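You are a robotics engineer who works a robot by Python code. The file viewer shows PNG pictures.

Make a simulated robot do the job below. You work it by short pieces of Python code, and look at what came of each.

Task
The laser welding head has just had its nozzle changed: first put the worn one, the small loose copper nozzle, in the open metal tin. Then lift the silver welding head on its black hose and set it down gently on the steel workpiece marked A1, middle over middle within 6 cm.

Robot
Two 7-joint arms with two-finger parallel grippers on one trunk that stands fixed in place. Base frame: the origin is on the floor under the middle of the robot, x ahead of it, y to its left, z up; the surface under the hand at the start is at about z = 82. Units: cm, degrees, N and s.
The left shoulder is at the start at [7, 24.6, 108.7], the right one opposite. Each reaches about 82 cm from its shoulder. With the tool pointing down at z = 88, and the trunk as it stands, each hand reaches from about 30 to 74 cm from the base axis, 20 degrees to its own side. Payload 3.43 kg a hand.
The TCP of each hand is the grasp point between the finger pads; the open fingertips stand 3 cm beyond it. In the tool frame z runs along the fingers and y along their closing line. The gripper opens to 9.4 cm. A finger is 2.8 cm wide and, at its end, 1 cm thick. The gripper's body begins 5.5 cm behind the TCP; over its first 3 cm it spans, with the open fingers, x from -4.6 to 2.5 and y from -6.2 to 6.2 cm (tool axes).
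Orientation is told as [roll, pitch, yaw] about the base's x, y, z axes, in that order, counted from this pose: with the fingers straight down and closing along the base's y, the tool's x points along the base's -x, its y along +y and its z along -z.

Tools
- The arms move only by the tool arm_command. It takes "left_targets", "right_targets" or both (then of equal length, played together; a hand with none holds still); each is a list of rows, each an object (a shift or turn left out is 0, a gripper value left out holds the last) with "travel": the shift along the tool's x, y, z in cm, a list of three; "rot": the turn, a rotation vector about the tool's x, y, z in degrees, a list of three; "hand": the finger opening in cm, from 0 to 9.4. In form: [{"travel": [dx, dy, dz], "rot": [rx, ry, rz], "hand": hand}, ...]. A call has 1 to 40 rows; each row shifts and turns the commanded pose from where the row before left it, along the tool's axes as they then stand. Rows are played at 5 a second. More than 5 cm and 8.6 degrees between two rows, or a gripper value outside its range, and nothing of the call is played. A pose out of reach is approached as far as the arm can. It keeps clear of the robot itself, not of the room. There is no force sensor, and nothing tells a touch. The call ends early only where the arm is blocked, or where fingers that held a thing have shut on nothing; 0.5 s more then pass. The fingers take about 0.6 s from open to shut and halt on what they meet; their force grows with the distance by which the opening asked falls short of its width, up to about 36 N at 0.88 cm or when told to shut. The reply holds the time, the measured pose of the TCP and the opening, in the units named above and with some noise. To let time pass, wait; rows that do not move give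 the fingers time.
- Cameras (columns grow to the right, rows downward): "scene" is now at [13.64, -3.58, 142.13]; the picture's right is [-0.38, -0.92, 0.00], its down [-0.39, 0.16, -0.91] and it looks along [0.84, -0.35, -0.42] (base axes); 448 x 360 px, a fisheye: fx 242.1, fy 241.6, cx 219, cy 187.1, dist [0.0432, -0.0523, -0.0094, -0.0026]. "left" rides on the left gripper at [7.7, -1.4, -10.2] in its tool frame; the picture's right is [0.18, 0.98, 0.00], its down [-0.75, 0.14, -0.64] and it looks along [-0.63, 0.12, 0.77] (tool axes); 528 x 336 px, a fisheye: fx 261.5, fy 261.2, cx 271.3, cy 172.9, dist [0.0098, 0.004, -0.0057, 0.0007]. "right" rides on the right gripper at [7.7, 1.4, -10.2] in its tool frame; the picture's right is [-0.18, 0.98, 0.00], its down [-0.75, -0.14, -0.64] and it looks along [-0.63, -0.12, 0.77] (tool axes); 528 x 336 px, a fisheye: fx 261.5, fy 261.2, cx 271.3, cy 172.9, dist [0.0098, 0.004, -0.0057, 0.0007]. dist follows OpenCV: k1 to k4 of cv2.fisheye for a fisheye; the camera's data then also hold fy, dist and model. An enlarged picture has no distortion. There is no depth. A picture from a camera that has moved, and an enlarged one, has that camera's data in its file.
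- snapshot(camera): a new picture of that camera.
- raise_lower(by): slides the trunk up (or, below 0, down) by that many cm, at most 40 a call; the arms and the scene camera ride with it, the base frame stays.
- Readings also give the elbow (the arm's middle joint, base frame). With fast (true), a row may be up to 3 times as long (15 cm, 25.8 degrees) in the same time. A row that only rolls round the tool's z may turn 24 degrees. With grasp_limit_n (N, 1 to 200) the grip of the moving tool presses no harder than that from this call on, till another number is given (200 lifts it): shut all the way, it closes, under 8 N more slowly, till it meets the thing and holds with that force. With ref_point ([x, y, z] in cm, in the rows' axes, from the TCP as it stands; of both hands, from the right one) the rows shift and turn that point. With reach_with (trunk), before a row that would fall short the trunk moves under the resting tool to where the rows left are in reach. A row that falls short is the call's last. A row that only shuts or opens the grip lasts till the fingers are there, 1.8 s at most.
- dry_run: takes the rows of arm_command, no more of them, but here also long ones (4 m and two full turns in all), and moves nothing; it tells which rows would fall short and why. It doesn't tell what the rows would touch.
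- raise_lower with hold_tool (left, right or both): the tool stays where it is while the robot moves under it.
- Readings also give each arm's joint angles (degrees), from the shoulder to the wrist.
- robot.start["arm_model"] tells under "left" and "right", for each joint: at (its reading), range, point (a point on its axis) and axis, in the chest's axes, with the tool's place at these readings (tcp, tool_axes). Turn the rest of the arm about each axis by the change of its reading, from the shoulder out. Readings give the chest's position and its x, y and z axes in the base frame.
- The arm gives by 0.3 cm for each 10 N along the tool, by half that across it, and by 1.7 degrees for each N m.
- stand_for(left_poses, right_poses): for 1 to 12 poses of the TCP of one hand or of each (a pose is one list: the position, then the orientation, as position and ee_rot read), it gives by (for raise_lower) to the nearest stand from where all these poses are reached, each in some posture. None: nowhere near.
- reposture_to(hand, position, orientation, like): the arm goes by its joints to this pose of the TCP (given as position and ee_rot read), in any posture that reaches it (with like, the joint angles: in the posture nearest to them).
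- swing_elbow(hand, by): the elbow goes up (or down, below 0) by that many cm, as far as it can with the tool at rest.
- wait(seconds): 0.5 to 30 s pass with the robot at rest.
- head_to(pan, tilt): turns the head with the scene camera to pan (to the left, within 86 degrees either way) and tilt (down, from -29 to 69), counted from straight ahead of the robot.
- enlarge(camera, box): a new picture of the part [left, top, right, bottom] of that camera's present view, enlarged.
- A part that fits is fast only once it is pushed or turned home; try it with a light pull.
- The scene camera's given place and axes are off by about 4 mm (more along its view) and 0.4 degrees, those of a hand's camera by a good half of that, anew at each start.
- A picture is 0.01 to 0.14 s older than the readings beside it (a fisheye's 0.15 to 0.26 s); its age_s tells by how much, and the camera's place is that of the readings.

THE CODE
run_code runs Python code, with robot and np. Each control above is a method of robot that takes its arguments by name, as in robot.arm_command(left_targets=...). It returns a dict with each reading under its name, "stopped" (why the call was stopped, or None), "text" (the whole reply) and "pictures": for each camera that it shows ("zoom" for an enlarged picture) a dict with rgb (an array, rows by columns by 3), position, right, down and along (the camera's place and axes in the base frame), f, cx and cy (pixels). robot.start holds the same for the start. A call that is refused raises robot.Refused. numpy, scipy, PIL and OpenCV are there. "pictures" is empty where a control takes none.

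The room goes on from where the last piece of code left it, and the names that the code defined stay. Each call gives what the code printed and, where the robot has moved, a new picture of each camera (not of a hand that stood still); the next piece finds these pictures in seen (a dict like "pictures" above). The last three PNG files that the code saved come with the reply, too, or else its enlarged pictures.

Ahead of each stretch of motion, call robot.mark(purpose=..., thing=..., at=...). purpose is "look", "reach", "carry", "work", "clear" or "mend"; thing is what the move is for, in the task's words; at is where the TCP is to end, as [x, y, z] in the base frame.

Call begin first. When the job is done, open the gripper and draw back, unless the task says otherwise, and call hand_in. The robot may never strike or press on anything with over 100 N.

Request:
begin()

```text
The code runs in /workdir/runs/start0.
time: 0.0
left_position: [45.0, 14.71, 112.01]
left_ee_rot: [0.0, -0.1, 0.1]
left_finger_gap: 9.38
left_joint angles: [158.2, 26.8, 42.2, 99.0, -3.8, -99.5, 72.6]
left_elbow: [18.78, 35.83, 132.99]
right_position: [46.17, -28.67, 114.9]
right_ee_rot: [0.1, 0.1, 0.0]
right_finger_gap: 9.4
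right_joint angles: [133.3, 55.5, 76.5, 94.5, 60.5, 142.7, 165.0]
right_elbow: [21.2, -46.84, 121.23]
trunk travel left (down, up): [-66.7, 17.3]
chest position: [-0.08, -0.08, 108.84]
chest axes: [[1.0, 0.0, -0.0001], [0.0, 1.0, 0.0001], [0.0001, -0.0001, 1.0]]
head pan, tilt: [-22.5, 24.8]
at 0 s; pictures: scene, right, left
```

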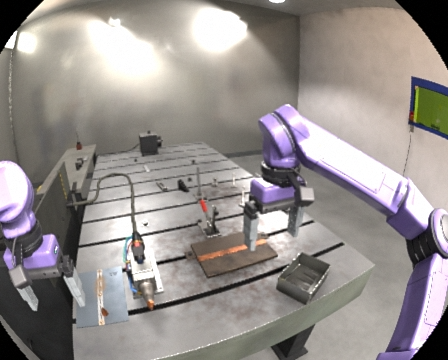

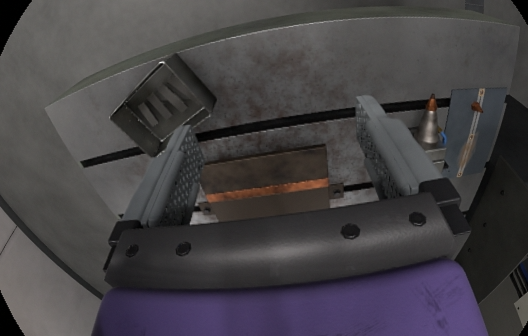

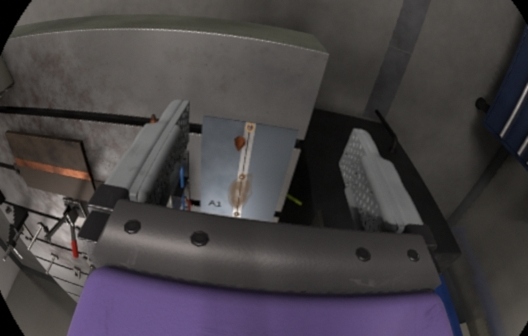

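```python
import json
from PIL import Image
print(robot.start.keys())
for k,v in robot.start['pictures'].items():
    print(k,{a:(b if a!='rgb' else b.shape) for a,b in v.items()})
print(robot.start['arm_model'])
z1=robot.enlarge(camera='scene',box=[60,210,200,340])
z2=robot.enlarge(camera='left',box=[160,90,320,230])
z3=robot.enlarge(camera='right',box=[390,70,520,190])
print({a:(b if a!='rgb' else b.shape) for a,b in z1['pictures']['zoom'].items()})
```

```text
dict_keys(['stopped', 'text', 'time', 'left_position', 'left_ee_rot', 'left_finger_gap', 'left_joint angles', 'left_elbow', 'right_position', 'right_ee_rot', 'right_finger_gap', 'right_joint angles', 'right_elbow', 'trunk travel left (down, up)', 'chest position', 'chest axes', 'head pan, tilt', 'pictures', 'arm_model'])
scene {'position': array([ 13.64,  -3.58, 142.13]), 'right': array([-0.3831, -0.9237,  0.    ]), 'down': array([-0.3873,  0.1606, -0.9079]), 'along': array([ 0.8386, -0.3478, -0.4193]), 'f': 242.1, 'cx': 219.0, 'cy': 187.1, 'fy': 241.6, 'dist': array([ 0.0432, -0.0523, -0.0094, -0.0026]), 'model': 'fisheye', 'age_s': 0.191, 'rgb': (360, 448, 3)}
right {'position': array([ 38.56, -27.12, 125.05]), 'right': array([0.1831, 0.9831, 0.0018]), 'down': array([ 0.753 , -0.1415,  0.6427]), 'along': array([ 0.6322, -0.1163, -0.766 ]), 'f': 261.5, 'cx': 271.3, 'cy': 172.9, 'fy': 261.2, 'dist': array([ 0.0098,  0.004 , -0.0057,  0.0007]), 'model': 'fisheye', 'age_s': 0.235, 'rgb': (336, 528, 3)}
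left {'position': array([ 37.53,  13.26, 122.14]), 'right': array([-1.856e-01,  9.826e-01, -1.000e-04]), 'down': array([0.7533, 0.1423, 0.642 ]), 'along': array([ 0.6309,  0.1191, -0.7666]), 'f': 261.5, 'cx': 271.3, 'cy': 172.9, 'fy': 261.2, 'dist': array([ 0.0098,  0.004 , -0.0057,  0.0007]), 'model': 'fisheye', 'age_s': 0.179, 'rgb': (336, 528, 3)}
{'left': {'at': [158.17, 26.77, 42.19, 99.02, -3.77, -99.54, 72.59], 'range': [[-66.0, 170.0], [-23.0, 147.0], [-147.0, 147.0], [2.0, 144.0], [-164.0, 164.0], [-164.0, 164.0], [-172.0, 172.0]], 'point': [[6.99, 17.71, 0.01], [6.99, 24.64, 0.01], [9.87, 28.55, 7.21], [18.97, 35.9, 24.02], [28.21, 29.85, 25.12], [45.01, 14.77, 22.28], [45.02, 14.77, 16.78]], 'axis': [[0.0, -1.0, 0.0001], [-0.9284, 0.0, 0.3717], [-0.3318, -0.4505, -0.8288], [0.4994, 0.6615, -0.5595], [-0.7384, 0.6628, 0.1246], [-0.8266, -0.2601, 0.4991], [-0.0014, 0.0004, 1.0]], 'slides': [False, False, False, False, False, False, False], 'tcp': [45.04, 14.77, 3.28], 'tool_axes': [[-1.0, -0.0014, -0.0014], [-0.0014, 1.0, -0.0004], [0.0014, -0.0004, -1.0]]}, 'right': {'at': [133.31, 55.46, 76.46, 94.54, 60.46, 142.74, 164.99], 'range': [[-66.0, 170.0], [-23.0, 147.0], [-147.0, 147.0], [2.0, 144.0], [-164.0, 164.0], [-164.0, 164.0], [-172.0, 172.0]], 'point': [[6.99, -17.7, 0.01], [6.99, -24.62, 0.01], [10.57, -31.78, 3.39], [21.13, -46.83, 12.4], [30.11, -42.56, 17.35], [46.22, -28.58, 25.25], [46.22, -28.58, 19.75]], 'axis': [[0.0, -1.0, 0.0001], [0.6861, 0.0, -0.7275], [0.4125, -0.8237, 0.3891], [-0.5267, 0.1328, 0.8396], [0.7082, 0.6147, 0.3471], [0.225, 0.8365, -0.4996], [0.0002, 0.0006, -1.0]], 'slides': [False, False, False, False, False, False, False], 'tcp': [46.22, -28.57, 6.25], 'tool_axes': [[-1.0, 0.0007, -0.0002], [0.0007, 1.0, 0.0006], [0.0002, 0.0006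, -1.0]]}}
{'position': array([ 13.64,  -3.58, 142.13]), 'right': array([-0.3831, -0.9237,  0.    ]), 'down': array([-0.3873,  0.1606, -0.9079]), 'along': array([ 0.8386, -0.3478, -0.4193]), 'f': 517.7, 'cx': 488.7, 'cy': -36.5, 'age_s': 0.191, 'rgb': (448, 448, 3)}
at 0 s; pictures: 002_zoom.png, 003_zoom.png, 004_zoom.png
```

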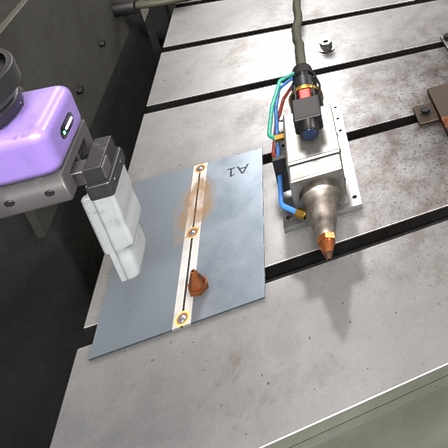

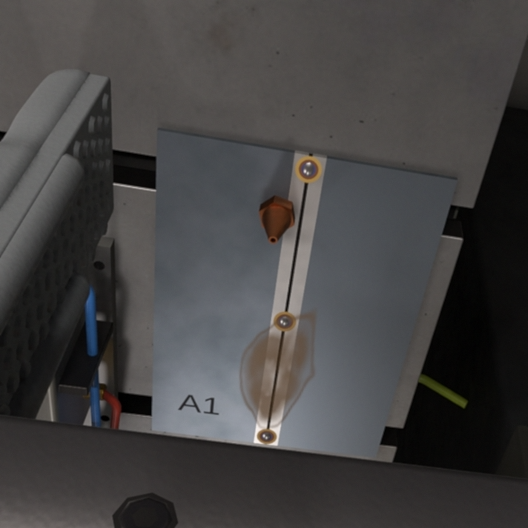

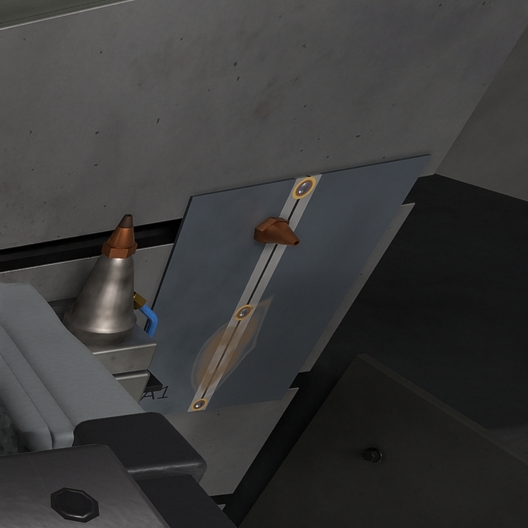

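```python
import cv2
from scipy.spatial.transform import Rotation as Rot
def ray(p,u,v):
    if p.get('model')=='fisheye':
        K=np.array([[p['f'],0,p['cx']],[0,p['fy'],p['cy']],[0,0,1.]])
        xd=(u-p['cx'])/p['f']; yd=(v-p['cy'])/p['fy']
        rd=np.hypot(xd,yd); k=p['dist']; th=rd
        for i in range(30):
            f=th*(1+k[0]*th**2+k[1]*th**4+k[2]*th**6+k[3]*th**8)-rd
            df=1+3*k[0]*th**2+5*k[1]*th**4+7*k[2]*th**6+9*k[3]*th**8
            th-=f/df
        d=np.array([np.sin(th)*xd/max(rd,1e-9),np.sin(th)*yd/max(rd,1e-9),np.cos(th)])
    else:
        d=np.array([(u-p['cx'])/p['f'],(v-p['cy'])/p.get('fy',p['f']),1.])
    w=d[0]*np.array(p['right'])+d[1]*np.array(p['down'])+d[2]*np.array(p['along'])
    return np.array(p['position'],float),w/np.linalg.norm(w)
def onz(p,u,v,z):
    o,d=ray(p,u,v); return o+d*(z-o[2])/d[2]
def tri(*obs):
    A=np.zeros((3,3));b=np.zeros(3);rs=[]
    for p,u,v in obs:
        o,d=ray(p,u,v);M=np.eye(3)-np.outer(d,d);A+=M;b+=M@o;rs.append((o,M))
    x=np.linalg.solve(A,b)
    return x.round(2),[round(float(np.linalg.norm(M@(x-o))),2) for o,M in rs]
def proj(p,X):
    d=np.array(X,float)-p['position']
    x,y,z=d@p['right'],d@p['down'],d@p['along']
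    if p.get('model')=='fisheye':
        r=np.hypot(x,y);th=np.arctan2(r,z);k=p['dist']
        td=th*(1+k[0]*th**2+k[1]*th**4+k[2]*th**6+k[3]*th**8)
        return np.array([p['cx']+p['f']*td*x/max(r,1e-9),p['cy']+p['fy']*td*y/max(r,1e-9)])
    return np.array([p['cx']+p['f']*x/z,p['cy']+p.get('fy',p['f'])*y/z])
def zoom(cam,box):
    return robot.enlarge(camera=cam,box=[int(b) for b in box])['pictures']['zoom']
def save(p,name,s=2):
    im=Image.fromarray(p['rgb']); im.resize((im.width*s,im.height*s),Image.LANCZOS).save(name)
S1,L1,R1=[z['pictures']['zoom'] for z in (z1,z2,z3)]
print('tack1',tri((S1,182,319),(L1,309,169),(R1,304,187)))
print('tack2',tri((S1,193,232),(L1,285,322),(R1,244,312)))
print('tack3',tri((S1,201,168),(L1,267,437),(R1,199,405)))
print('corner near right',tri((S1,265,297),(L1,158,129),(R1,191,197)))
print('corner near left',tri((S1,90,358),(L1,457,179),(R1,432,155)))
print('corner far right',tri((S1,261,149),(L1,152,431)))
print('noz tip',tri((S1,194,271),(L1,273,240),(R1,297,241)))
print('head tip',tri((S1,329,258),(R1,128,215)))
S2=zoom('scene',[110,225,180,315]);save(S2,'a.png')
S3=zoom('scene',[265,240,345,310]);save(S3,'b.png')
S4=zoom('scene',[50,130,200,280]);save(S4,'c.png')
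```

```text
tack1 (array([60.05, 14.1 , 82.46]), [0.53, 0.57, 0.06])
tack2 (array([71.43, 14.  , 82.75]), [0.48, 0.51, 0.04])
tack3 (array([82.83, 13.94, 82.87]), [0.49, 0.46, 0.03])
corner near right (array([59.28,  5.63, 82.27]), [0.53, 0.52, 0.07])
corner near left (array([59.15, 22.45, 82.56]), [0.47, 0.5, 0.08])
corner far right (array([82.94,  5.66, 83.42]), [0.54, 0.54])
noz tip (array([63.  , 12.59, 85.62]), [0.48, 0.56, 0.09])
head tip (array([57.62, -1.82, 86.51]), [0.18, 0.18])
at 0 s; pictures: a.png, b.png, c.png
```

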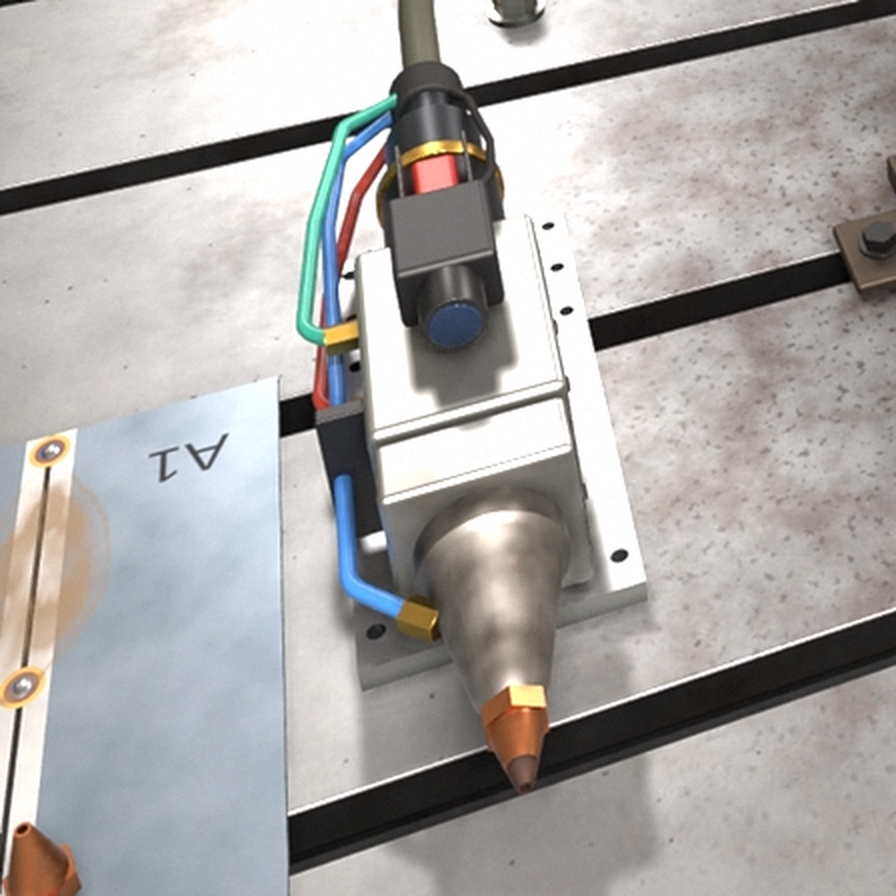

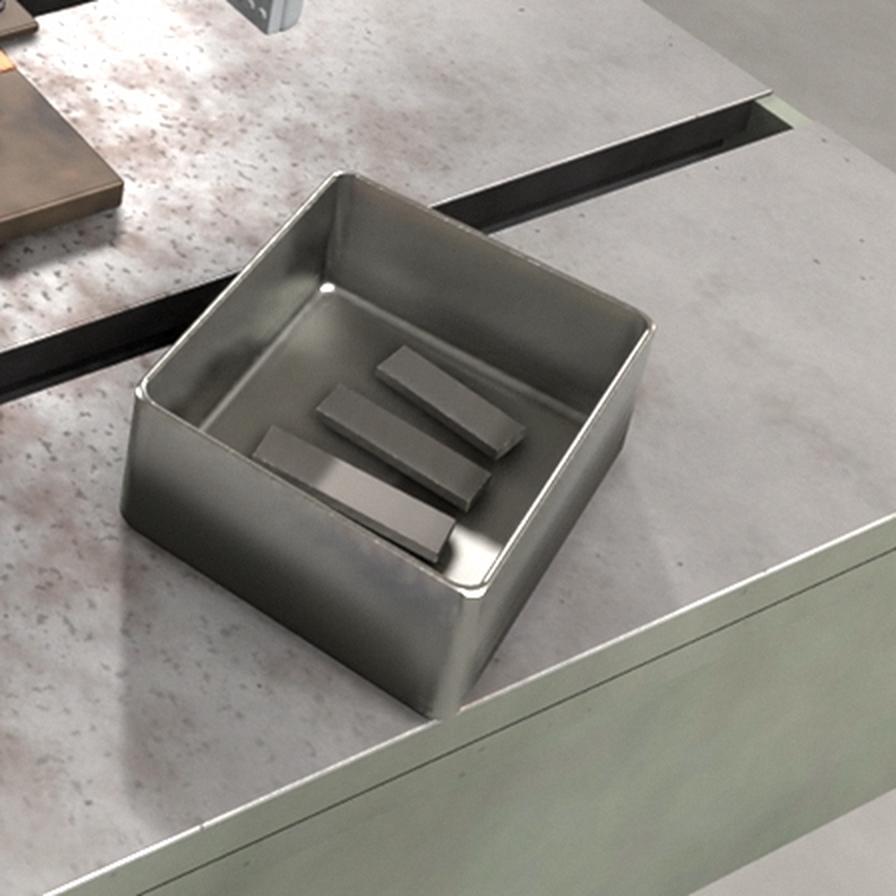

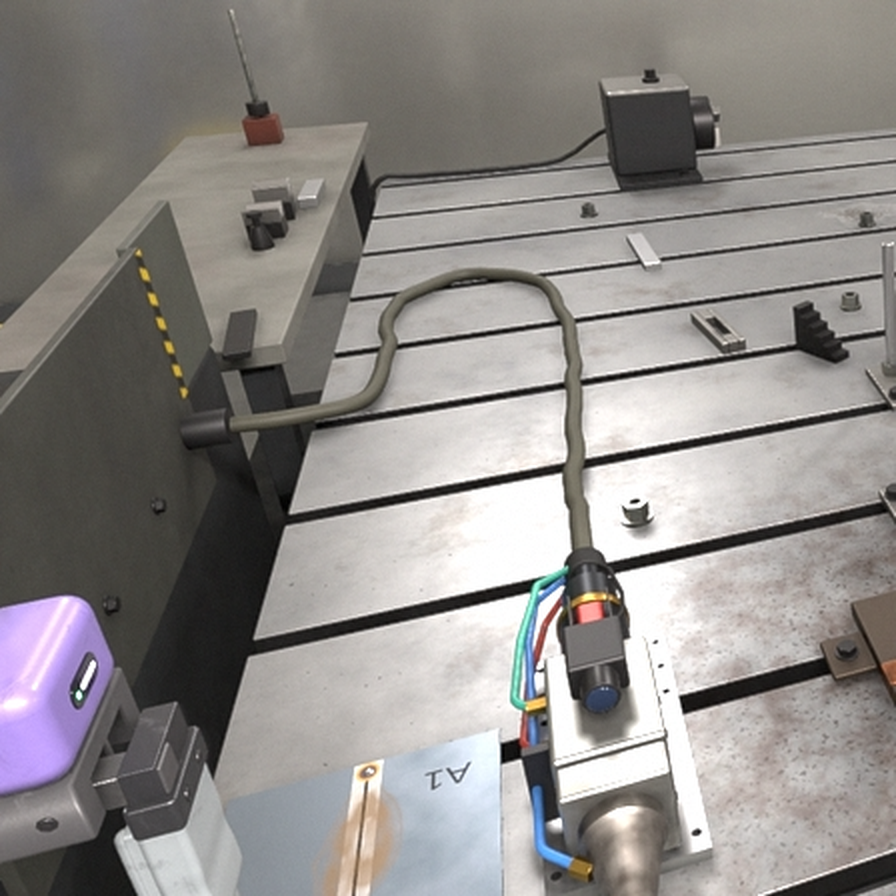

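```python
R2=zoom('right',[100,45,225,165]);save(R2,'a.png',2)
L2=zoom('left',[212,112,272,172]);save(L2,'b.png',2)
R3=zoom('right',[410,75,500,165]);save(R3,'c.png',2)
print(R2['rgb'].shape,L2['rgb'].shape,R3['rgb'].shape)
```

```text
(528, 528, 3) (528, 528, 3) (528, 528, 3)
at 0 s; pictures: a.png, b.png, c.png
```

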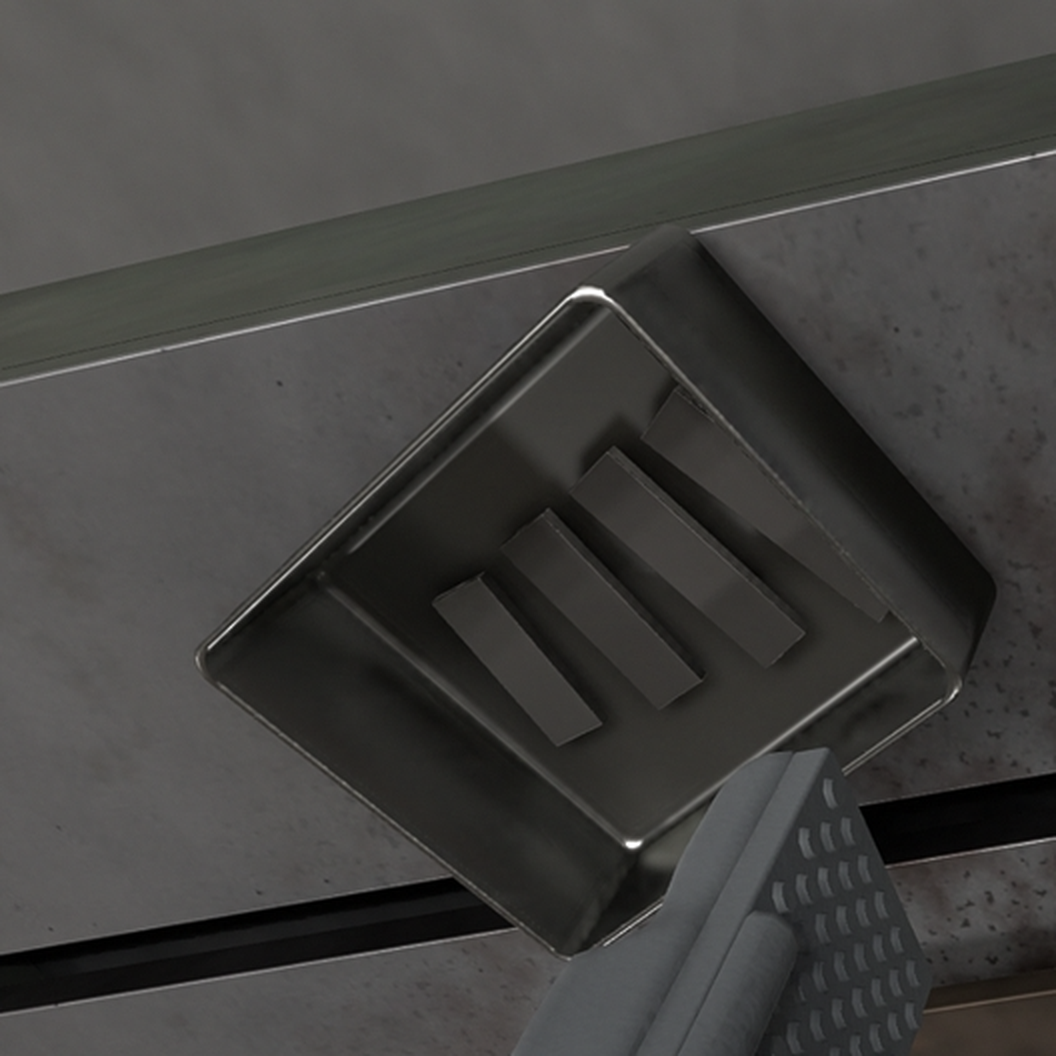

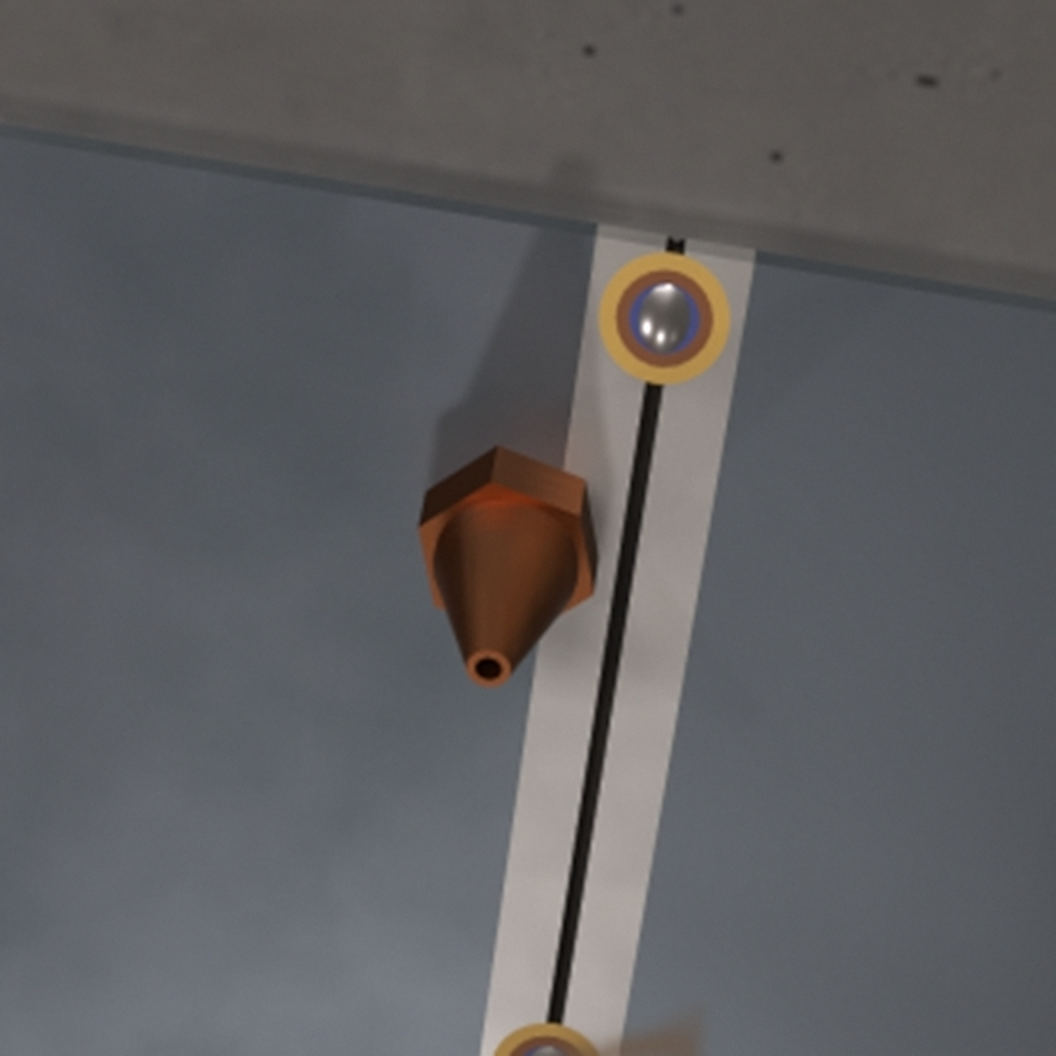

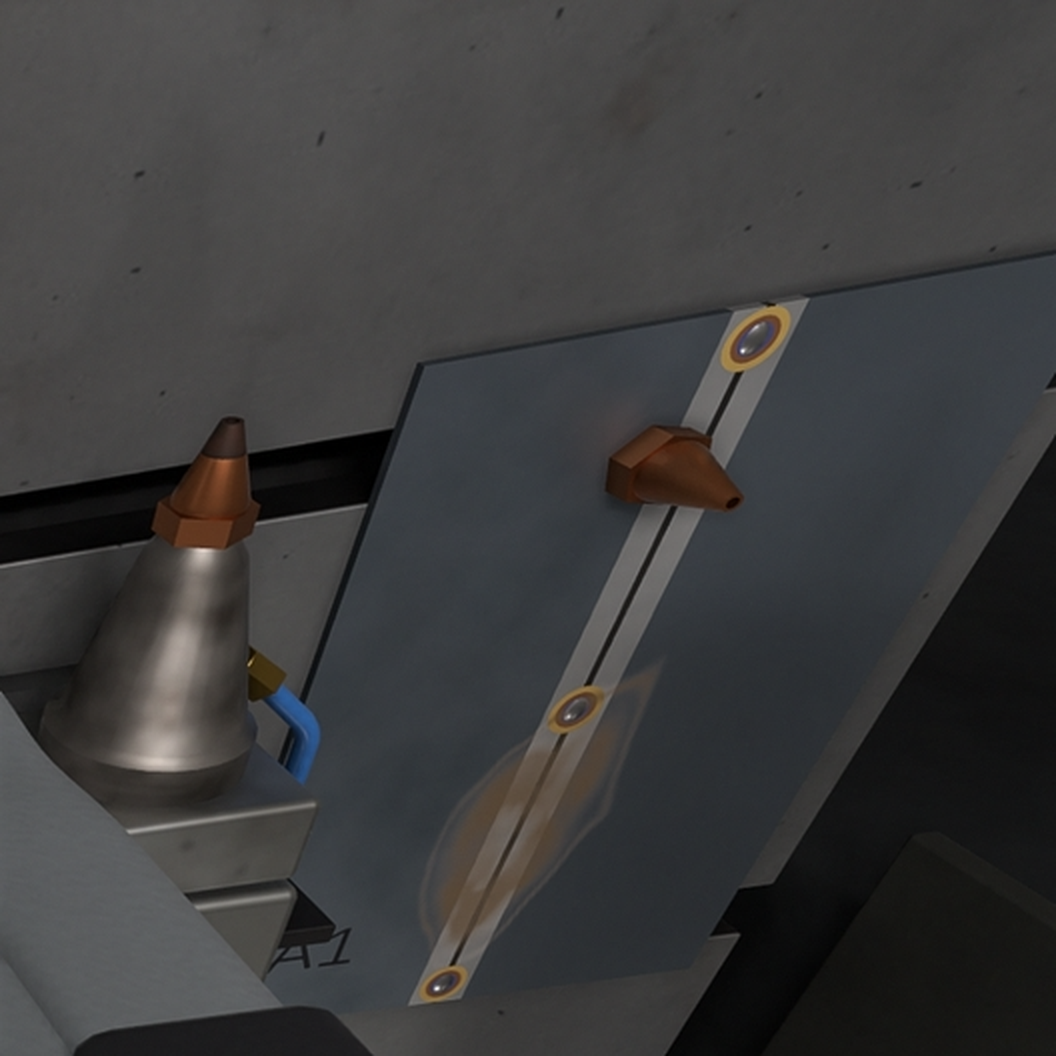

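```python
from scipy.optimize import least_squares
def h(p,u,v): return (p,(u+.5)/2-.5,(v+.5)/2-.5)
for p in (S1,S2,S3,S4): p['cam']='scene'
for p in (L1,L2): p['cam']='left'
for p in (R1,R2,R3): p['cam']='right'
pts={
'tack1':[(S1,182,319),h(L2,665,318),h(R3,756,339)],
'tack2':[(S1,193,232),h(S2,21,687),(L1,285,322),h(R3,576,710)],
'tack3':[h(S2,50,451),(L1,267,437),h(R3,444,984)],
'cnr':[(S1,265,297),(L1,158,129),h(R3,423,365)],
'cnl':[(S1,90,358),(L1,457,179),(R1,432,155)],
'cfr':[h(S2,277,377),(L1,152,431)],
'noz':[h(S2,23,829),h(L2,488,667),h(R3,733,502)],
'htip':[h(S2,526,788),h(R3,233,421)],
'tin_n':[h(S3,472,594),h(R2,588,292)],
'tin_r':[h(S3,654,324),h(R2,200,660)],
'tin_f':[h(S3,341,173),h(R2,568,958)],
'tin_l':[h(S3,139,392),h(R2,958,688)],
'tin_fb':[h(S3,327,289),h(R2,633,844)],
'bar1':[h(S3,406,346),h(R2,558,745)],
'bar2':[h(S3,525,428),h(R2,432,601)],
'hfl':[h(S2,385,501),h(R3,316,803)],
}
cams=['scene','left','right']
def adj(p,c):
    q=dict(p); A=np.array([p['right'],p['down'],p['along']]).T
    A2=A@Rot.from_rotvec(np.radians(c[3:])).as_matrix()
    q['position']=p['position']+A@c[:3]; q['right'],q['down'],q['along']=A2.T
    return q
def BA(pts,flat=('tack1','tack2','tack3','cnr','cnl','cfr')):
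    names=list(pts)
    x0=np.concatenate([np.zeros(18)]+[tri(*pts[n])[0] for n in names])
    def res(x):
        C={c:x[6*i:6*i+6] for i,c in enumerate(cams)};r=[]
        for c in cams:
            s=1 if c=='scene' else .6
            r+=list(C[c]/(s*np.array([.25,.25,.4,.25,.25,.25])))
        P={n:x[18+3*i:21+3*i] for i,n in enumerate(names)}
        for n in names:
            for p,u,v in pts[n]:
                o,d=ray(adj(p,C[p['cam']]),u,v)
                r+=list(np.cross(d,P[n]-o)/0.06)
        zs=np.array([P[n][2] for n in flat]); r+=list((zs-zs.mean())/.05)
        return np.array(r)
    s=least_squares(res,x0)
    return {c:s.x[6*i:6*i+6] for i,c in enumerate(cams)},{n:s.x[18+3*i:21+3*i] for i,n in enumerate(names)},s.cost
C,P,cost=BA(pts)
np.set_printoptions(precision=2,suppress=True)
print(cost,C)
for n in P: print(n,P[n])
A=lambda p:adj(p,C[p['cam']])
zp=P['tack1'][2]
print('hex top');
for u,v in [(419,525),(493,481),(581,515),(593,594),(436,606)]: print(onz(A(L2),*h(L2,u,v)[1:],zp+.8))
print('hex bottom');
for u,v in [(426,491),(498,446),(585,480)]: print(onz(A(L2),*h(L2,u,v)[1:],zp))
print('hex corner top', tri(h(A(L2),419,525),h(A(R3),660,427)),tri(h(A(L2),436,606),h(A(R3),632,469)),tri(h(A(L2),419,525),h(A(R3),632,469)))
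zt=P['hfl'][2]
for n,u,v,z in [('front box fl',385,501,zt),('fr',570,448,zt),('main fl',375,437,zt+.3),('main fr',566,385,zt+.3),('main bl',357,256,zt+.3),('main br',530,215,zt+.3),('base fl',362,690,zp-.3),('base fr',646,599,zp-.3),('base fr top',648,582,zp+.7),('base br top',562,212,zp+.7),('hose',420,62,P['htip'][2])]:
    print(n,onz(A(S2),*h(S2,u,v)[1:],z))
```

```text
12.308437932042034 {'scene': array([-0.11, -0.07,  0.68,  0.23, -0.14,  0.05]), 'left': array([ 0.08, -0.15, -0.09,  0.16,  0.11,  0.01]), 'right': array([-0.04,  0.1 , -0.08, -0.07, -0.15,  0.09])}
tack1 [60.24 14.04 82.56]
tack2 [71.84 14.05 82.57]
tack3 [83.37 14.08 82.58]
cnr [59.34  5.57 82.53]
cnl [59.36 22.42 82.58]
cfr [84.26  5.62 82.57]
noz [63.31 12.62 85.58]
htip [57.85 -1.93 86.79]
tin_n [ 44.96 -45.07  87.85]
tin_r [ 51.23 -59.25  87.67]
tin_f [ 61.86 -54.66  87.56]
tin_l [ 55.42 -40.34  87.98]
tin_fb [ 61.31 -54.36  82.25]
bar1 [ 57.33 -54.61  82.81]
bar2 [ 52.42 -55.67  82.99]
hfl [67.88  1.12 90.01]
hex top
[63.05 11.57 83.36]
[62.29 12.35 83.36]
[62.56 13.4  83.36]
[63.63 13.67 83.36]
[64.14 11.87 83.36]
hex bottom
[63.09 11.57 82.56]
[62.32 12.33 82.56]
[62.59 13.39 82.56]
hex corner top (array([62.13, 11.56, 83.94]), [0.45, 0.45]) (array([63.58, 11.84, 83.39]), [0.44, 0.44]) (array([63.06, 11.57, 83.39]), [0.02, 0.02])
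front box fl [67.9   1.12 90.01]
fr [67.87 -5.04 90.01]
main fl [70.71  1.25 90.31]
main fr [70.65 -5.31 90.31]
main bl [80.88  1.39 90.31]
main br [80.77 -5.26 90.31]
base fl [67.42  3.09 82.26]
base fr [67.41 -6.81 82.26]
base fr top [67.24 -6.95 83.26]
base br top [89.5  -6.87 83.26]
hose [99.04 -1.78 86.79]
at 0 s; pictures: none, as the robot has not moved
```

```python
R4=zoom('right',[335,80,475,220]);save(R4,'a.png',2)
S5=zoom('scene',[0,130,130,360]);save(S5,'b.png',2)
L3=zoom('left',[270,60,528,318]);
Image.fromarray((255*(L3['rgb']/255.)**.5).astype('uint8')).resize((1056,1056),Image.LANCZOS).save('c.png')
print(S5['rgb'].shape)
```

```text
(448, 448, 3)
at 0 s; pictures: a.png, b.png, c.png
```

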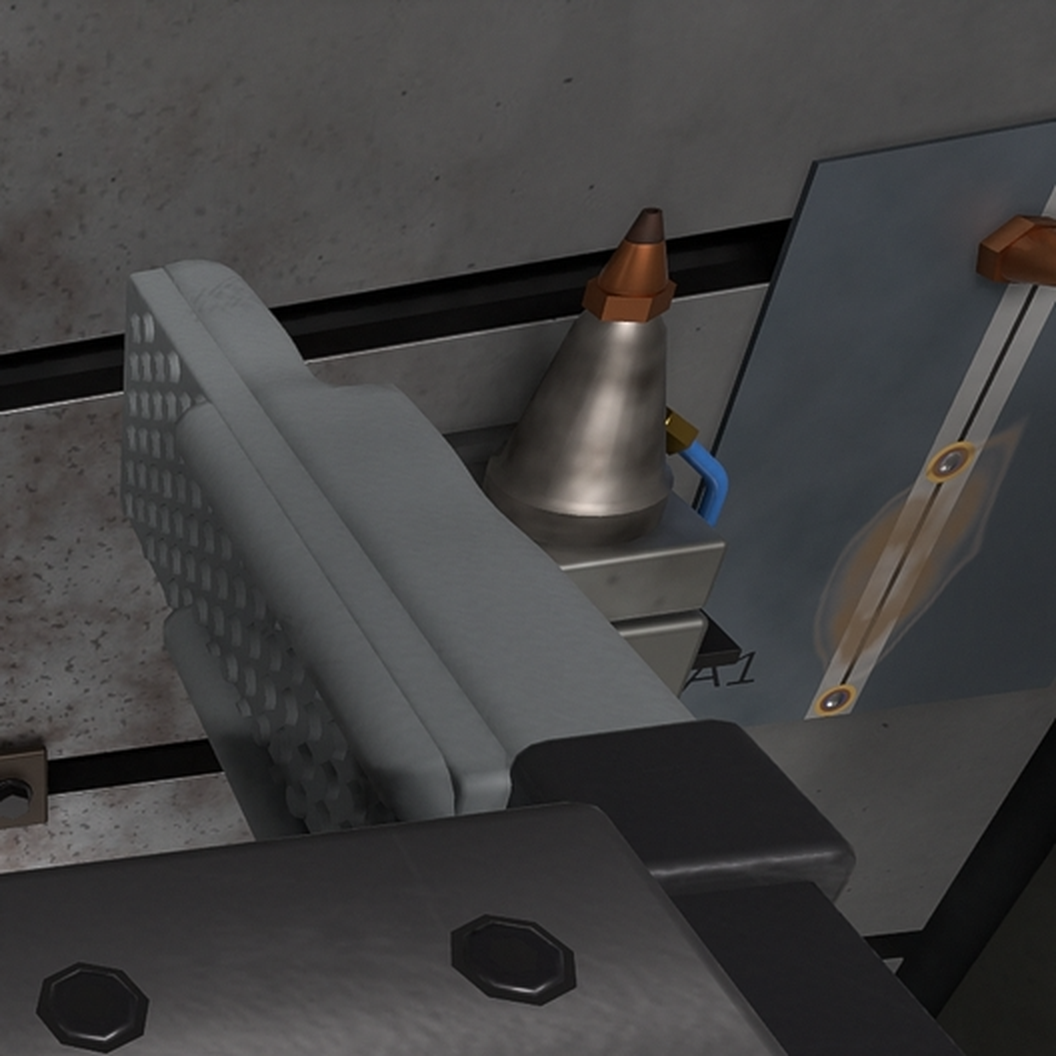

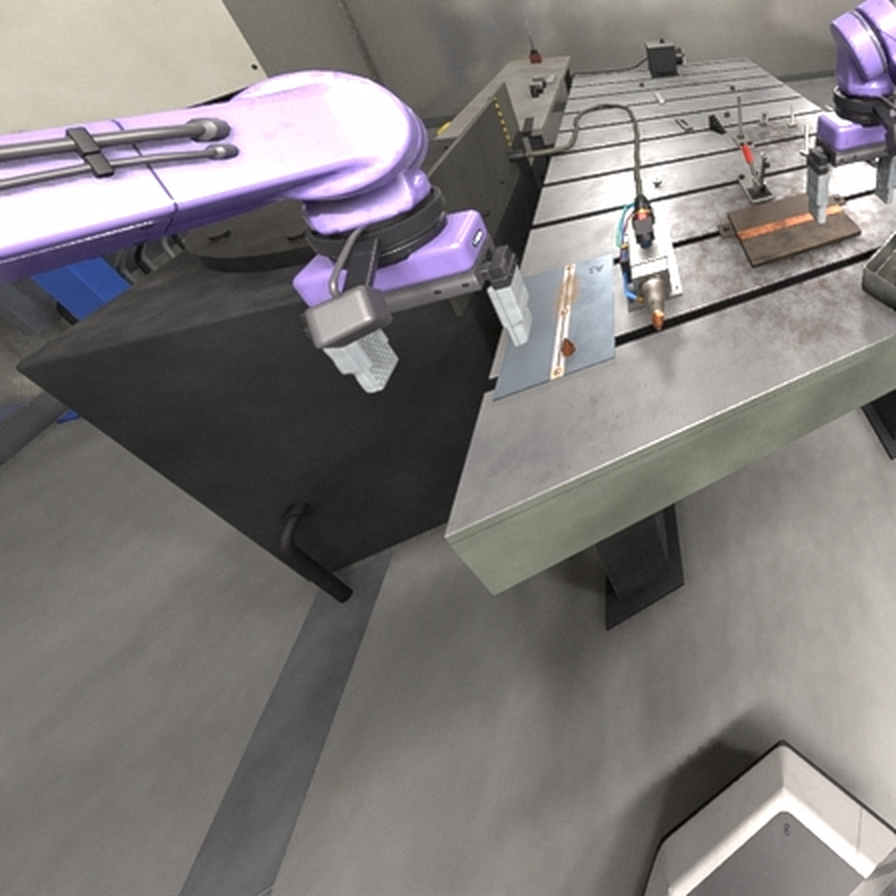

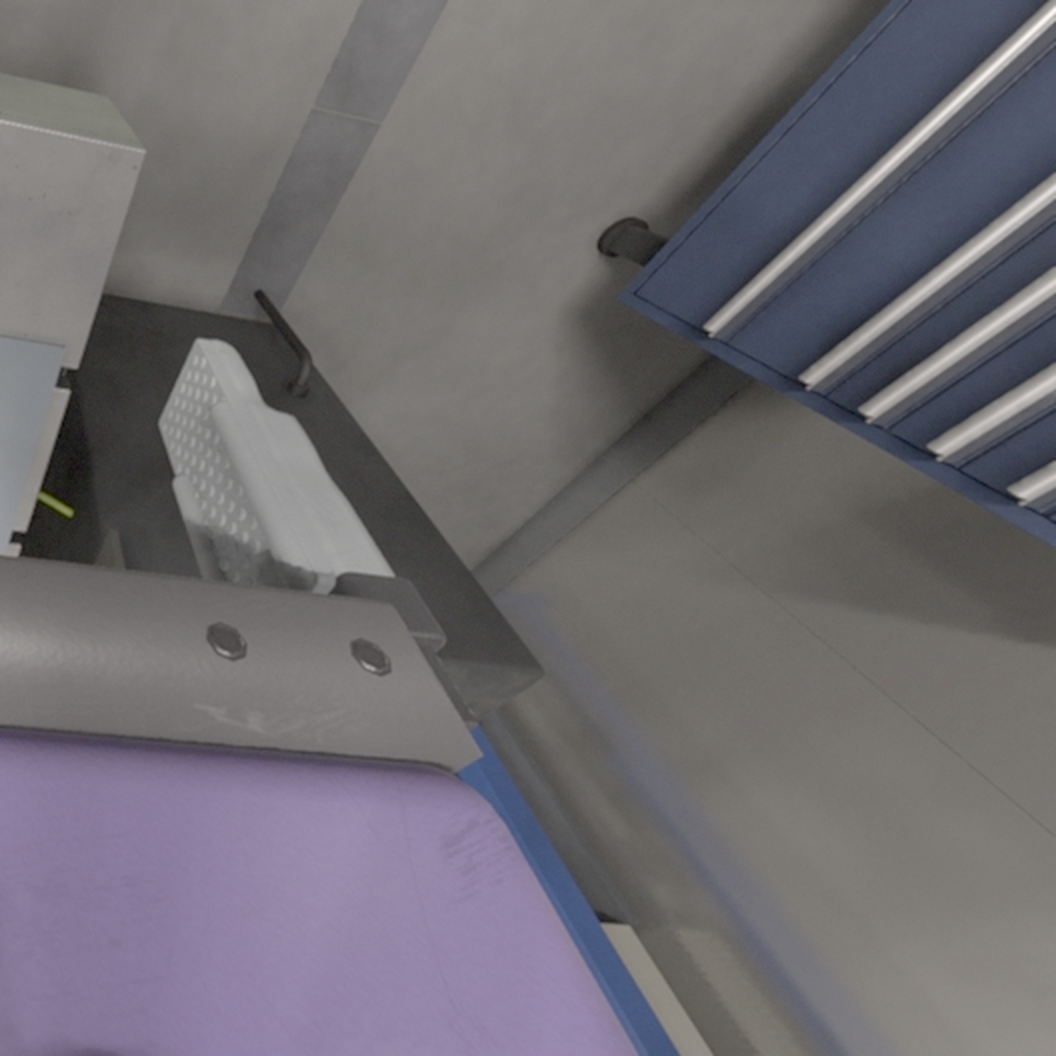

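```python
print('pedestal corner',tri(h(S5,20,367),h(L3,542,672)),'table corner',tri(h(S5,447,538),h(L3,145,152)),'handle',tri(h(S5,345,597),h(L3,259,293)))
R0=np.diag([-1.,1,-1])
def RM(rpy): return Rot.from_euler('xyz',rpy,degrees=True).as_matrix()@R0
def RPY(M): return Rot.from_matrix(M@R0.T).as_euler('xyz',degrees=True)
st=robot.start
def pose(r,s): return np.array(r[s+'_position'],float),RM(r[s+'_ee_rot'])
def tool_pt(p,u,v,r,s,y):
    t,M=pose(r,s);o,d=ray(p,u,v);o=M.T@(o-t);d=M.T@d
    return o+d*(y-o[1])/d[1]
for u,v in [(131,274),(121,500),(172,610),(205,402)]: print(tool_pt(*h(R4,u,v),st,'right',4.7))
for u,v in [(828,749),(932,975)]: print(tool_pt(*h(R2,u,v),st,'right',-4.7))
for u,v in [(197,339),(159,422)]: print(tool_pt(*h(L3,u,v),st,'left',4.7))
AM=st['arm_model'];chest=np.array(st['chest position'])
def fk(s,q,ch=None):
    ch=chest if ch is None else ch
    m=AM[s];Rr=np.eye(3);t=np.zeros(3);ps=[]
    for i in range(7):
        p=np.array(m['point'][i]);a=np.array(m['axis'][i]);ps.append(Rr@p+t+ch)
        Ri=Rot.from_rotvec(a/np.linalg.norm(a)*np.radians(q[i]-m['at'][i])).as_matrix()
        t=t+Rr@(p-Ri@p);Rr=Rr@Ri
    return Rr@np.array(m['tcp'])+t+ch,Rr@np.array(m['tool_axes']).T,ps
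def ik(s,p,M,q0,w=.01):
    rg=np.array(AM[s]['range'])
    def res(q):
        t,Rr,_=fk(s,q);return np.concatenate([t-p,30*Rot.from_matrix(Rr@M.T).as_rotvec(),w*(q-q0)*.1])
    r=least_squares(res,np.clip(q0,rg[:,0]+1,rg[:,1]-1),bounds=(rg[:,0],rg[:,1]))
    return r.x,np.linalg.norm(r.fun[:6])
qR=np.array(st['right_joint angles']);qL=np.array(st['left_joint angles'])
for lean in (12,15,18,20,25):
    M=RM([0,-lean,14.4]);p=np.array([63.33,12.62,83.1])-3*M[:,2]
    q,e=ik('right',p,M,qR);print(lean,p,q,round(e,2),fk('right',q)[2][3],robot.stand_for(right_poses=[list(p)+[0,-lean,14.4]])['text'])
for lean in (35,40,45,50,55):
  for flip in (0,1):
    M=RM([0,-lean,0])@(np.diag([-1.,-1,1]) if flip else np.eye(3));p=np.array([75,-2,88.5])
    q0=qL.copy(); q0[6]-=180*flip
    q,e=ik('left',p,M,q0);print(lean,flip,q,round(e,2),fk('left',q)[2][3],robot.stand_for(left_poses=[list(p)+list(RPY(M))])['text'])
```

```text
pedestal corner (array([94.19, 94.59, 82.65]), [0.52, 0.52]) table corner (array([45.86, 25.02, 78.8 ]), [0.41, 0.41]) handle (array([ 89.42,  88.04, -13.19]), [0.66, 0.66])
[2.19 4.7  1.2 ]
[-0.19  4.7   1.25]
[-0.24  4.7  -0.51]
[ 2.08  4.7  -0.93]
[ 1.02 -4.7   3.51]
[-1.84 -4.7   3.59]
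[1.03 4.7  2.84]
[-1.66  4.7   2.87]
12 [62.73 12.46 86.03] [ 68.84 -23.   139.44  33.91  -8.31 106.61 172.  ] 2.06 [ 31.88 -11.62 101.62] by: None
15 [62.58 12.43 86.  ] [ 65.23 -23.   142.43  38.6  -14.47 106.64 172.  ] 1.69 [ 31.45 -11.73 100.13] by: None
18 [62.43 12.39 85.95] [ 61.53 -23.   144.58  43.38 -19.75 106.35 172.  ] 1.43 [ 30.9  -11.81  98.6 ] by: None
20 [62.34 12.36 85.92] [ 59.06 -23.   145.66  46.54 -22.81 105.94 172.  ] 1.31 [ 30.47 -11.86  97.6 ] by: None
25 [62.1  12.3  85.82] [ 53.32 -23.   147.    53.8  -28.91 104.4  172.  ] 1.22 [ 29.27 -11.91  95.31] by: 0.0
35 0 [ 90.85 -22.15  28.03  10.97 -32.12 -59.    51.54] 0.5 [ 33.23  12.35 106.63] by: None
35 1 [  90.85  -22.15   27.97   10.97  -32.05  -59.   -128.48] 0.5 [ 33.23  12.36 106.63] by: None
40 0 [ 98.29 -20.51  22.83  26.01 -37.19 -47.69  58.78] 0.0 [ 33.74  13.34 110.  ] by: None
40 1 [  98.31  -20.49   22.84   26.06  -37.2   -47.67 -121.22] 0.0 [ 33.74  13.35 110.01] by: None
45 0 [103.19 -20.56  19.36  36.27 -46.28 -38.64  68.18] 0.0 [ 33.6   13.47 112.24] by: None
45 1 [ 103.2   -20.54   19.36   36.3   -46.3   -38.62 -111.82] 0.0 [ 33.6   13.48 112.24] by: None
50 0 [106.12 -22.46  14.27  42.58 -55.37 -31.69  79.47] 0.0 [ 33.14  12.82 113.44] by: None
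50 1 [ 106.14  -22.45   14.27   42.61  -55.38  -31.68 -100.53] 0.0 [ 33.14  12.83 113.45] by: None
55 0 [107.35 -23.    13.59  47.   -72.36 -29.11  96.08] 0.0 [ 32.94  12.61 113.97] by: -10.0
55 1 [107.36 -23.    13.57  47.02 -72.35 -29.09 -83.92] 0.0 [ 32.94  12.61 113.97] by: -10.0
at 0 s; pictures: scene
```

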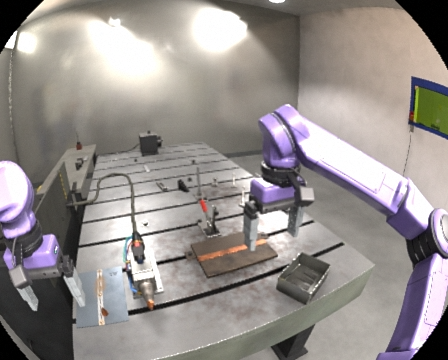

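```python
FL=np.diag([-1.,-1,1])
def rows_from(p0,M0,poses,hands=None):
    rows=[];p,M=p0,M0
    for i,(p1,M1) in enumerate(poses):
        r={'travel':[float(x) for x in M.T@(p1-p)],'rot':[float(x) for x in Rot.from_matrix(M.T@M1).as_rotvec(degrees=True)]}
        if hands is not None and hands[i] is not None: r['hand']=float(hands[i])
        rows.append(r);p,M=p1,M1
    return rows
pL,ML=pose(st,'left');pR,MR=pose(st,'right')
for lean,yaw in ((18,14.4),(22,14.4),(25,14.4),(18,35),(22,35)):
    M=RM([0,-lean,yaw]);p=np.array([63.33,12.62,83.1])-3*M[:,2]
    r=robot.dry_run(right_targets=rows_from(pR,MR,[(p+[-3,-3,7],M),(p,M)]),left_targets=rows_from(pL,ML,[(pL+[0,25,0],ML)]*2))
    print(lean,yaw,r['text'],'\n')
for lean in (35,40,45):
    M=RM([0,-lean,0])@FL;p=np.array([75,-2,89.])
    r=robot.dry_run(left_targets=rows_from(pL,ML,[(pL+[10,0,-5],RM([0,-20,0])@Rot.from_euler('z',90,degrees=True).as_matrix()),(p-8*M[:,2],M),(p,M)]))
    print(lean,r['text'],'\n')
print(onz(*h(L3,272,322),0),onz(*h(L3,104,295),0))
```

```text
18 14.4 right hand would fall short: row 2 (row 2: the arm would meet the robot's body; short by 3.2 cm and 0.0 degrees; another posture of the arm reaches the last pose; with reach_with the robot looks for a place from which the rows are in reach) 

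22 14.4 right hand would fall short: row 2 (row 2: the arm would meet the robot's body; short by 3.4 cm and 0.0 degrees; another posture of the arm reaches the last pose; with reach_with the robot looks for a place from which the rows are in reach) 

25 14.4 right hand would fall short: row 2 (row 2: the arm would meet the robot's body; short by 3.8 cm and 0.0 degrees; another posture of the arm reaches the last pose; with reach_with the robot looks for a place from which the rows are in reach) 

18 35 every row is in reach 

22 35 every row is in reach 

35 left hand would fall short: row 3 (row 3: joint 2 at its end (1 is at the shoulder); short by 0.5 cm and 0.0 degrees; no clear posture reaches the last pose from here; it does with the tool turned by [-17.0, -21.0, -12.0] degrees about the base axes; with reach_with the robot looks for a place from which the rows are in reach) 

40 every row is in reach 

45 every row is in reach 

[90.66 86.39  0.  ] [91.4  46.33  0.  ]
at 0 s; pictures: scene
```

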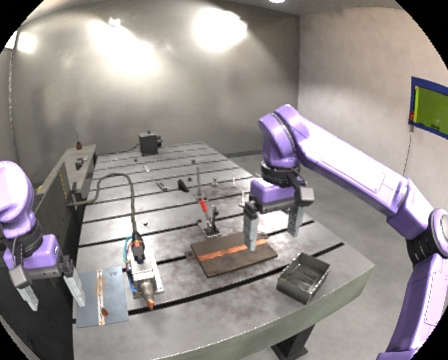

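```python
print('panel corner',tri((R1,361,355),h(L3,112,530)), tri((R1,361,355),(S1,44,236)))
def short(t): return t[:150]
for lean,yaw in ((15,20),(20,20),(15,25),(20,25),(15,30),(12,35),(20,60),(20,74.4),(25,74.4),(20,68)):
    M=RM([0,-lean,yaw]);p=np.array([63.33,12.62,83.1])-3*M[:,2]
    r=robot.dry_run(right_targets=rows_from(pR,MR,[(p+[-3,-3,7],M),(p,M)]),left_targets=rows_from(pL,ML,[(pL+[0,25,0],ML)]*2))
    q,e=ik('right',p,M,qR)
    print(lean,yaw,short(r['text']),q,round(e,2),fk('right',q)[2][3])
rng=np.random.default_rng(0)
M=RM([0,-20,14.4]);p=np.array([63.33,12.62,83.1])-3*M[:,2]
rg=np.array(AM['right']['range'])
for i in range(25):
    q,e=ik('right',p,M,rng.uniform(rg[:,0],rg[:,1]))
    if e<.05: print(q,fk('right',q)[2][3])
```

```text
panel corner (array([84.2 , 34.51, 77.5 ]), [0.23, 0.23]) (array([84.56, 35.37, 76.45]), [0.24, 0.24])
15 20 right hand would fall short: row 2 (row 2: joint 2, 7 at its end (1 is at the shoulder); short by 1.0 cm and 0.0 degrees; another posture of the arm r [ 71.2  -23.   133.49  30.91   0.71 100.04 172.  ] 0.54 [ 32.   -11.41 102.48]
20 20 right hand would fall short: row 2 (row 2: the arm would meet the robot's body; short by 0.4 cm and 0.0 degrees; another posture of the arm reaches th [ 63.6  -22.41 140.33  40.81 -12.27 100.88 172.  ] 0.0 [ 31.26 -11.92  99.33]
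15 25 every row is in reach [ 78.09 -22.01 114.97  25.34  25.94  92.98 172.  ] 0.0 [ 32.45 -11.36 104.76]
20 25 every row is in reach [ 67.08 -17.94 129.4   41.79   2.94  97.86 172.  ] 0.0 [ 32.36 -13.61 100.15]
15 30 every row is in reach [ 85.2  -19.69  89.29  26.16  58.11  85.44 172.  ] 0.0 [ 33.07 -12.16 106.63]
12 35 right hand would fall short: row 2 (row 2: joint 2 at its end (1 is at the shoulder); short by 0.9 cm and 0.0 degrees; no clear posture reaches the la [ 85.36 -23.    89.87  19.14  59.59  88.1  161.69] 0.6 [ 32.32 -10.66 106.79]
20 60 every row is in reach [ 84.42 -11.04  90.15  35.78  68.23  78.99 143.41] 0.0 [ 34.62 -16.25 106.16]
20 74.4 every row is in reach [ 84.33 -16.81  91.36  22.46  73.39  82.91 118.61] 0.0 [ 33.64 -13.49 106.28]
25 74.4 every row is in reach [ 82.48  -8.42  93.66  35.9   73.51  77.2  124.84] 0.0 [ 34.9  -17.54 105.36]
20 68 every row is in reach [ 84.3  -13.26  90.85  30.14  71.12  80.71 130.53] 0.0 [ 34.27 -15.17 106.18]
[ 95.75 -17.42  62.68  39.11 -57.16 -72.13  62.65] [ 33.74 -13.52 110.2 ]
[  72.71  -17.27  116.56   39.14   14.35   95.28 -172.  ] [ 32.95 -13.58 102.15]
[  80.44  -14.94   98.29   39.14   37.04   88.26 -164.96] [ 33.82 -14.41 104.76]
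[ 103.38  -23.     41.47   39.15  112.06   63.49 -158.61] [ 32.6  -11.58 112.69]
[103.38 -23.    41.45  39.12 -33.51 -63.49  55.75] [ 32.6  -11.58 112.68]
[  85.43  -14.72   86.96   39.13   51.3    83.27 -161.47] [ 34.06 -14.48 106.53]
[103.37 -23.    41.46  39.12 -33.52 -63.5   55.75] [ 32.6  -11.58 112.68]
[  94.33  -16.76   66.22   39.15   78.09   73.73 -157.61] [ 33.86 -13.75 109.7 ]
[  72.72  -17.28  116.56   39.13   14.36   95.28 -172.  ] [ 32.95 -13.58 102.15]
[ 88.28 -15.03  80.45  39.1  -74.66 -80.29  65.83] [ 34.08 -14.37 107.55]
[  97.51  -18.36   58.23   39.15   88.79   70.16 -157.19] [ 33.56 -13.19 110.8 ]
[ 77.08 -15.64 106.07  39.11 -98.35 -91.43  66.5 ] [ 33.52 -14.16 103.6 ]
[102.96 -22.57  42.79  39.12 -35.11 -63.97  56.28] [ 32.69 -11.73 112.56]
at 0 s; pictures: scene
```

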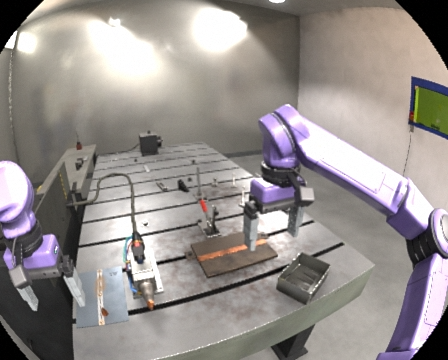

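```python
from scipy.interpolate import CubicSpline, PchipInterpolator
from scipy.spatial.transform import Slerp
from scipy.ndimage import gaussian_filter1d
cmd={'left':pose(st,'left'),'right':pose(st,'right')}
gap={'left':9.4,'right':9.4}
def path(s,wps,vmax=4.,wmax=7.,blend=3.,ramp=3):
    """poses along waypoints with rounded corners and eased speed"""
    W=[cmd[s]]+[(np.array(p,float),M) for p,M in wps]
    L=[max(np.linalg.norm(b[0]-a[0])/vmax,np.degrees(Rot.from_matrix(a[1].T@b[1]).magnitude())/wmax,1e-3) for a,b in zip(W,W[1:])]
    T=np.concatenate([[0],np.cumsum(L)]);N=1000;u=np.linspace(0,T[-1],N)
    Pp=np.array([np.interp(u,T,[w[0][k] for w in W]) for k in range(3)]).T
    Q=Slerp(T,Rot.from_matrix([w[1] for w in W]))(np.clip(u,0,T[-1])).as_quat()
    for i in range(1,N):
        if Q[i]@Q[i-1]<0:Q[i]*=-1
    X=np.hstack([Pp,Q])
    if len(W)>2 and blend>0:
        sg=min(blend/vmax/2/T[-1]*N,N/5)
        Xp=np.vstack([2*X[0]-X[:0:-1],X,2*X[-1]-X[-2::-1]])
        X=gaussian_filter1d(Xp,sg,axis=0)[N-1:2*N-1]
    n=int(np.ceil(T[-1]))
    while True:
        v=np.minimum(1,np.minimum(np.arange(1,n+1),np.arange(n,0,-1))/(ramp+1))
        if v.sum()>=T[-1]:break
        n+=1
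    uu=np.cumsum(v)/v.sum()*T[-1]
    Y=np.array([np.interp(uu,u,X[:,k]) for k in range(7)]).T
    out=[(y[:3],Rot.from_quat(y[3:]).as_matrix()) for y in Y];out[-1]=W[-1]
    return out
def play(s,poses,hands=None,dry=False,**kw):
    rows=rows_from(*cmd[s],poses,hands)
    if dry: return robot.dry_run(**{s+'_targets':rows})
    r=robot.arm_command(**{s+'_targets':rows},**kw)
    cmd[s]=poses[-1]
    if hands is not None:
        hs=[x for x in hands if x is not None]
        if hs: gap[s]=hs[-1]
    print(r['text']);print('cmd',cmd[s][0],RPY(cmd[s][1]))
    return r
NOZ=np.array([63.33,12.62,82.56])
Mn=RM([0,-22,74.4])
# the pad's lower tip corner (tool x=+1.4, z=3) 0.2 cm over the plate, 0.65 cm short of the nozzle's axis
hd=np.array([np.cos(np.radians(74.4)),np.sin(np.radians(74.4)),0])
pn=NOZ+[0,0,.2]-.65*hd-Mn@np.array([1.4,0,3])
print(pn)
ps=path('right',[(pn+[-1.5,-5,11],Mn),(pn+[0,0,4],Mn)],blend=5)
d=play('right',ps+[(pn,Mn)],dry=True);print(len(ps),d['text'])
if 'every row' in d['text']:
    robot.mark(purpose='reach',thing='small loose copper nozzle',at=[float(x) for x in pn])
    r1=play('right',ps,list(np.interp(np.arange(len(ps)),[0,3,11,99],[9.4,9.4,5,5])))
```

```text
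[63.2  12.16 86.07]
17 every row is in reach
time: 4.0
left_position: [45.02, 14.72, 111.99]
left_ee_rot: [0.0, -0.1, 0.1]
left_finger_gap: 9.38
left_joint angles: [158.1, 26.7, 42.2, 99.0, -3.8, -99.5, 72.6]
left_elbow: [18.78, 35.83, 132.99]
right_position: [63.2, 12.27, 90.18]
right_ee_rot: [0.1, -21.9, 74.2]
right_finger_gap: 5.03
right_joint angles: [88.7, -15.2, 91.3, 25.7, 75.9, 84.9, 119.9]
right_elbow: [34.44, -14.18, 108.14]
right joints allow a turn about the tool's z of: [50.0, -290.0]
trunk travel left (down, up): [-66.7, 17.3]
chest position: [-0.08, -0.06, 108.84]
chest axes: [[1.0, 0.0, -0.0001], [0.0, 1.0, -0.0001], [0.0001, 0.0001, 1.0]]
head pan, tilt: [-22.5, 24.8]
cmd [63.2  12.16 90.07] [  0.  -22.   74.4]
at 4 s; pictures: scene, right
```

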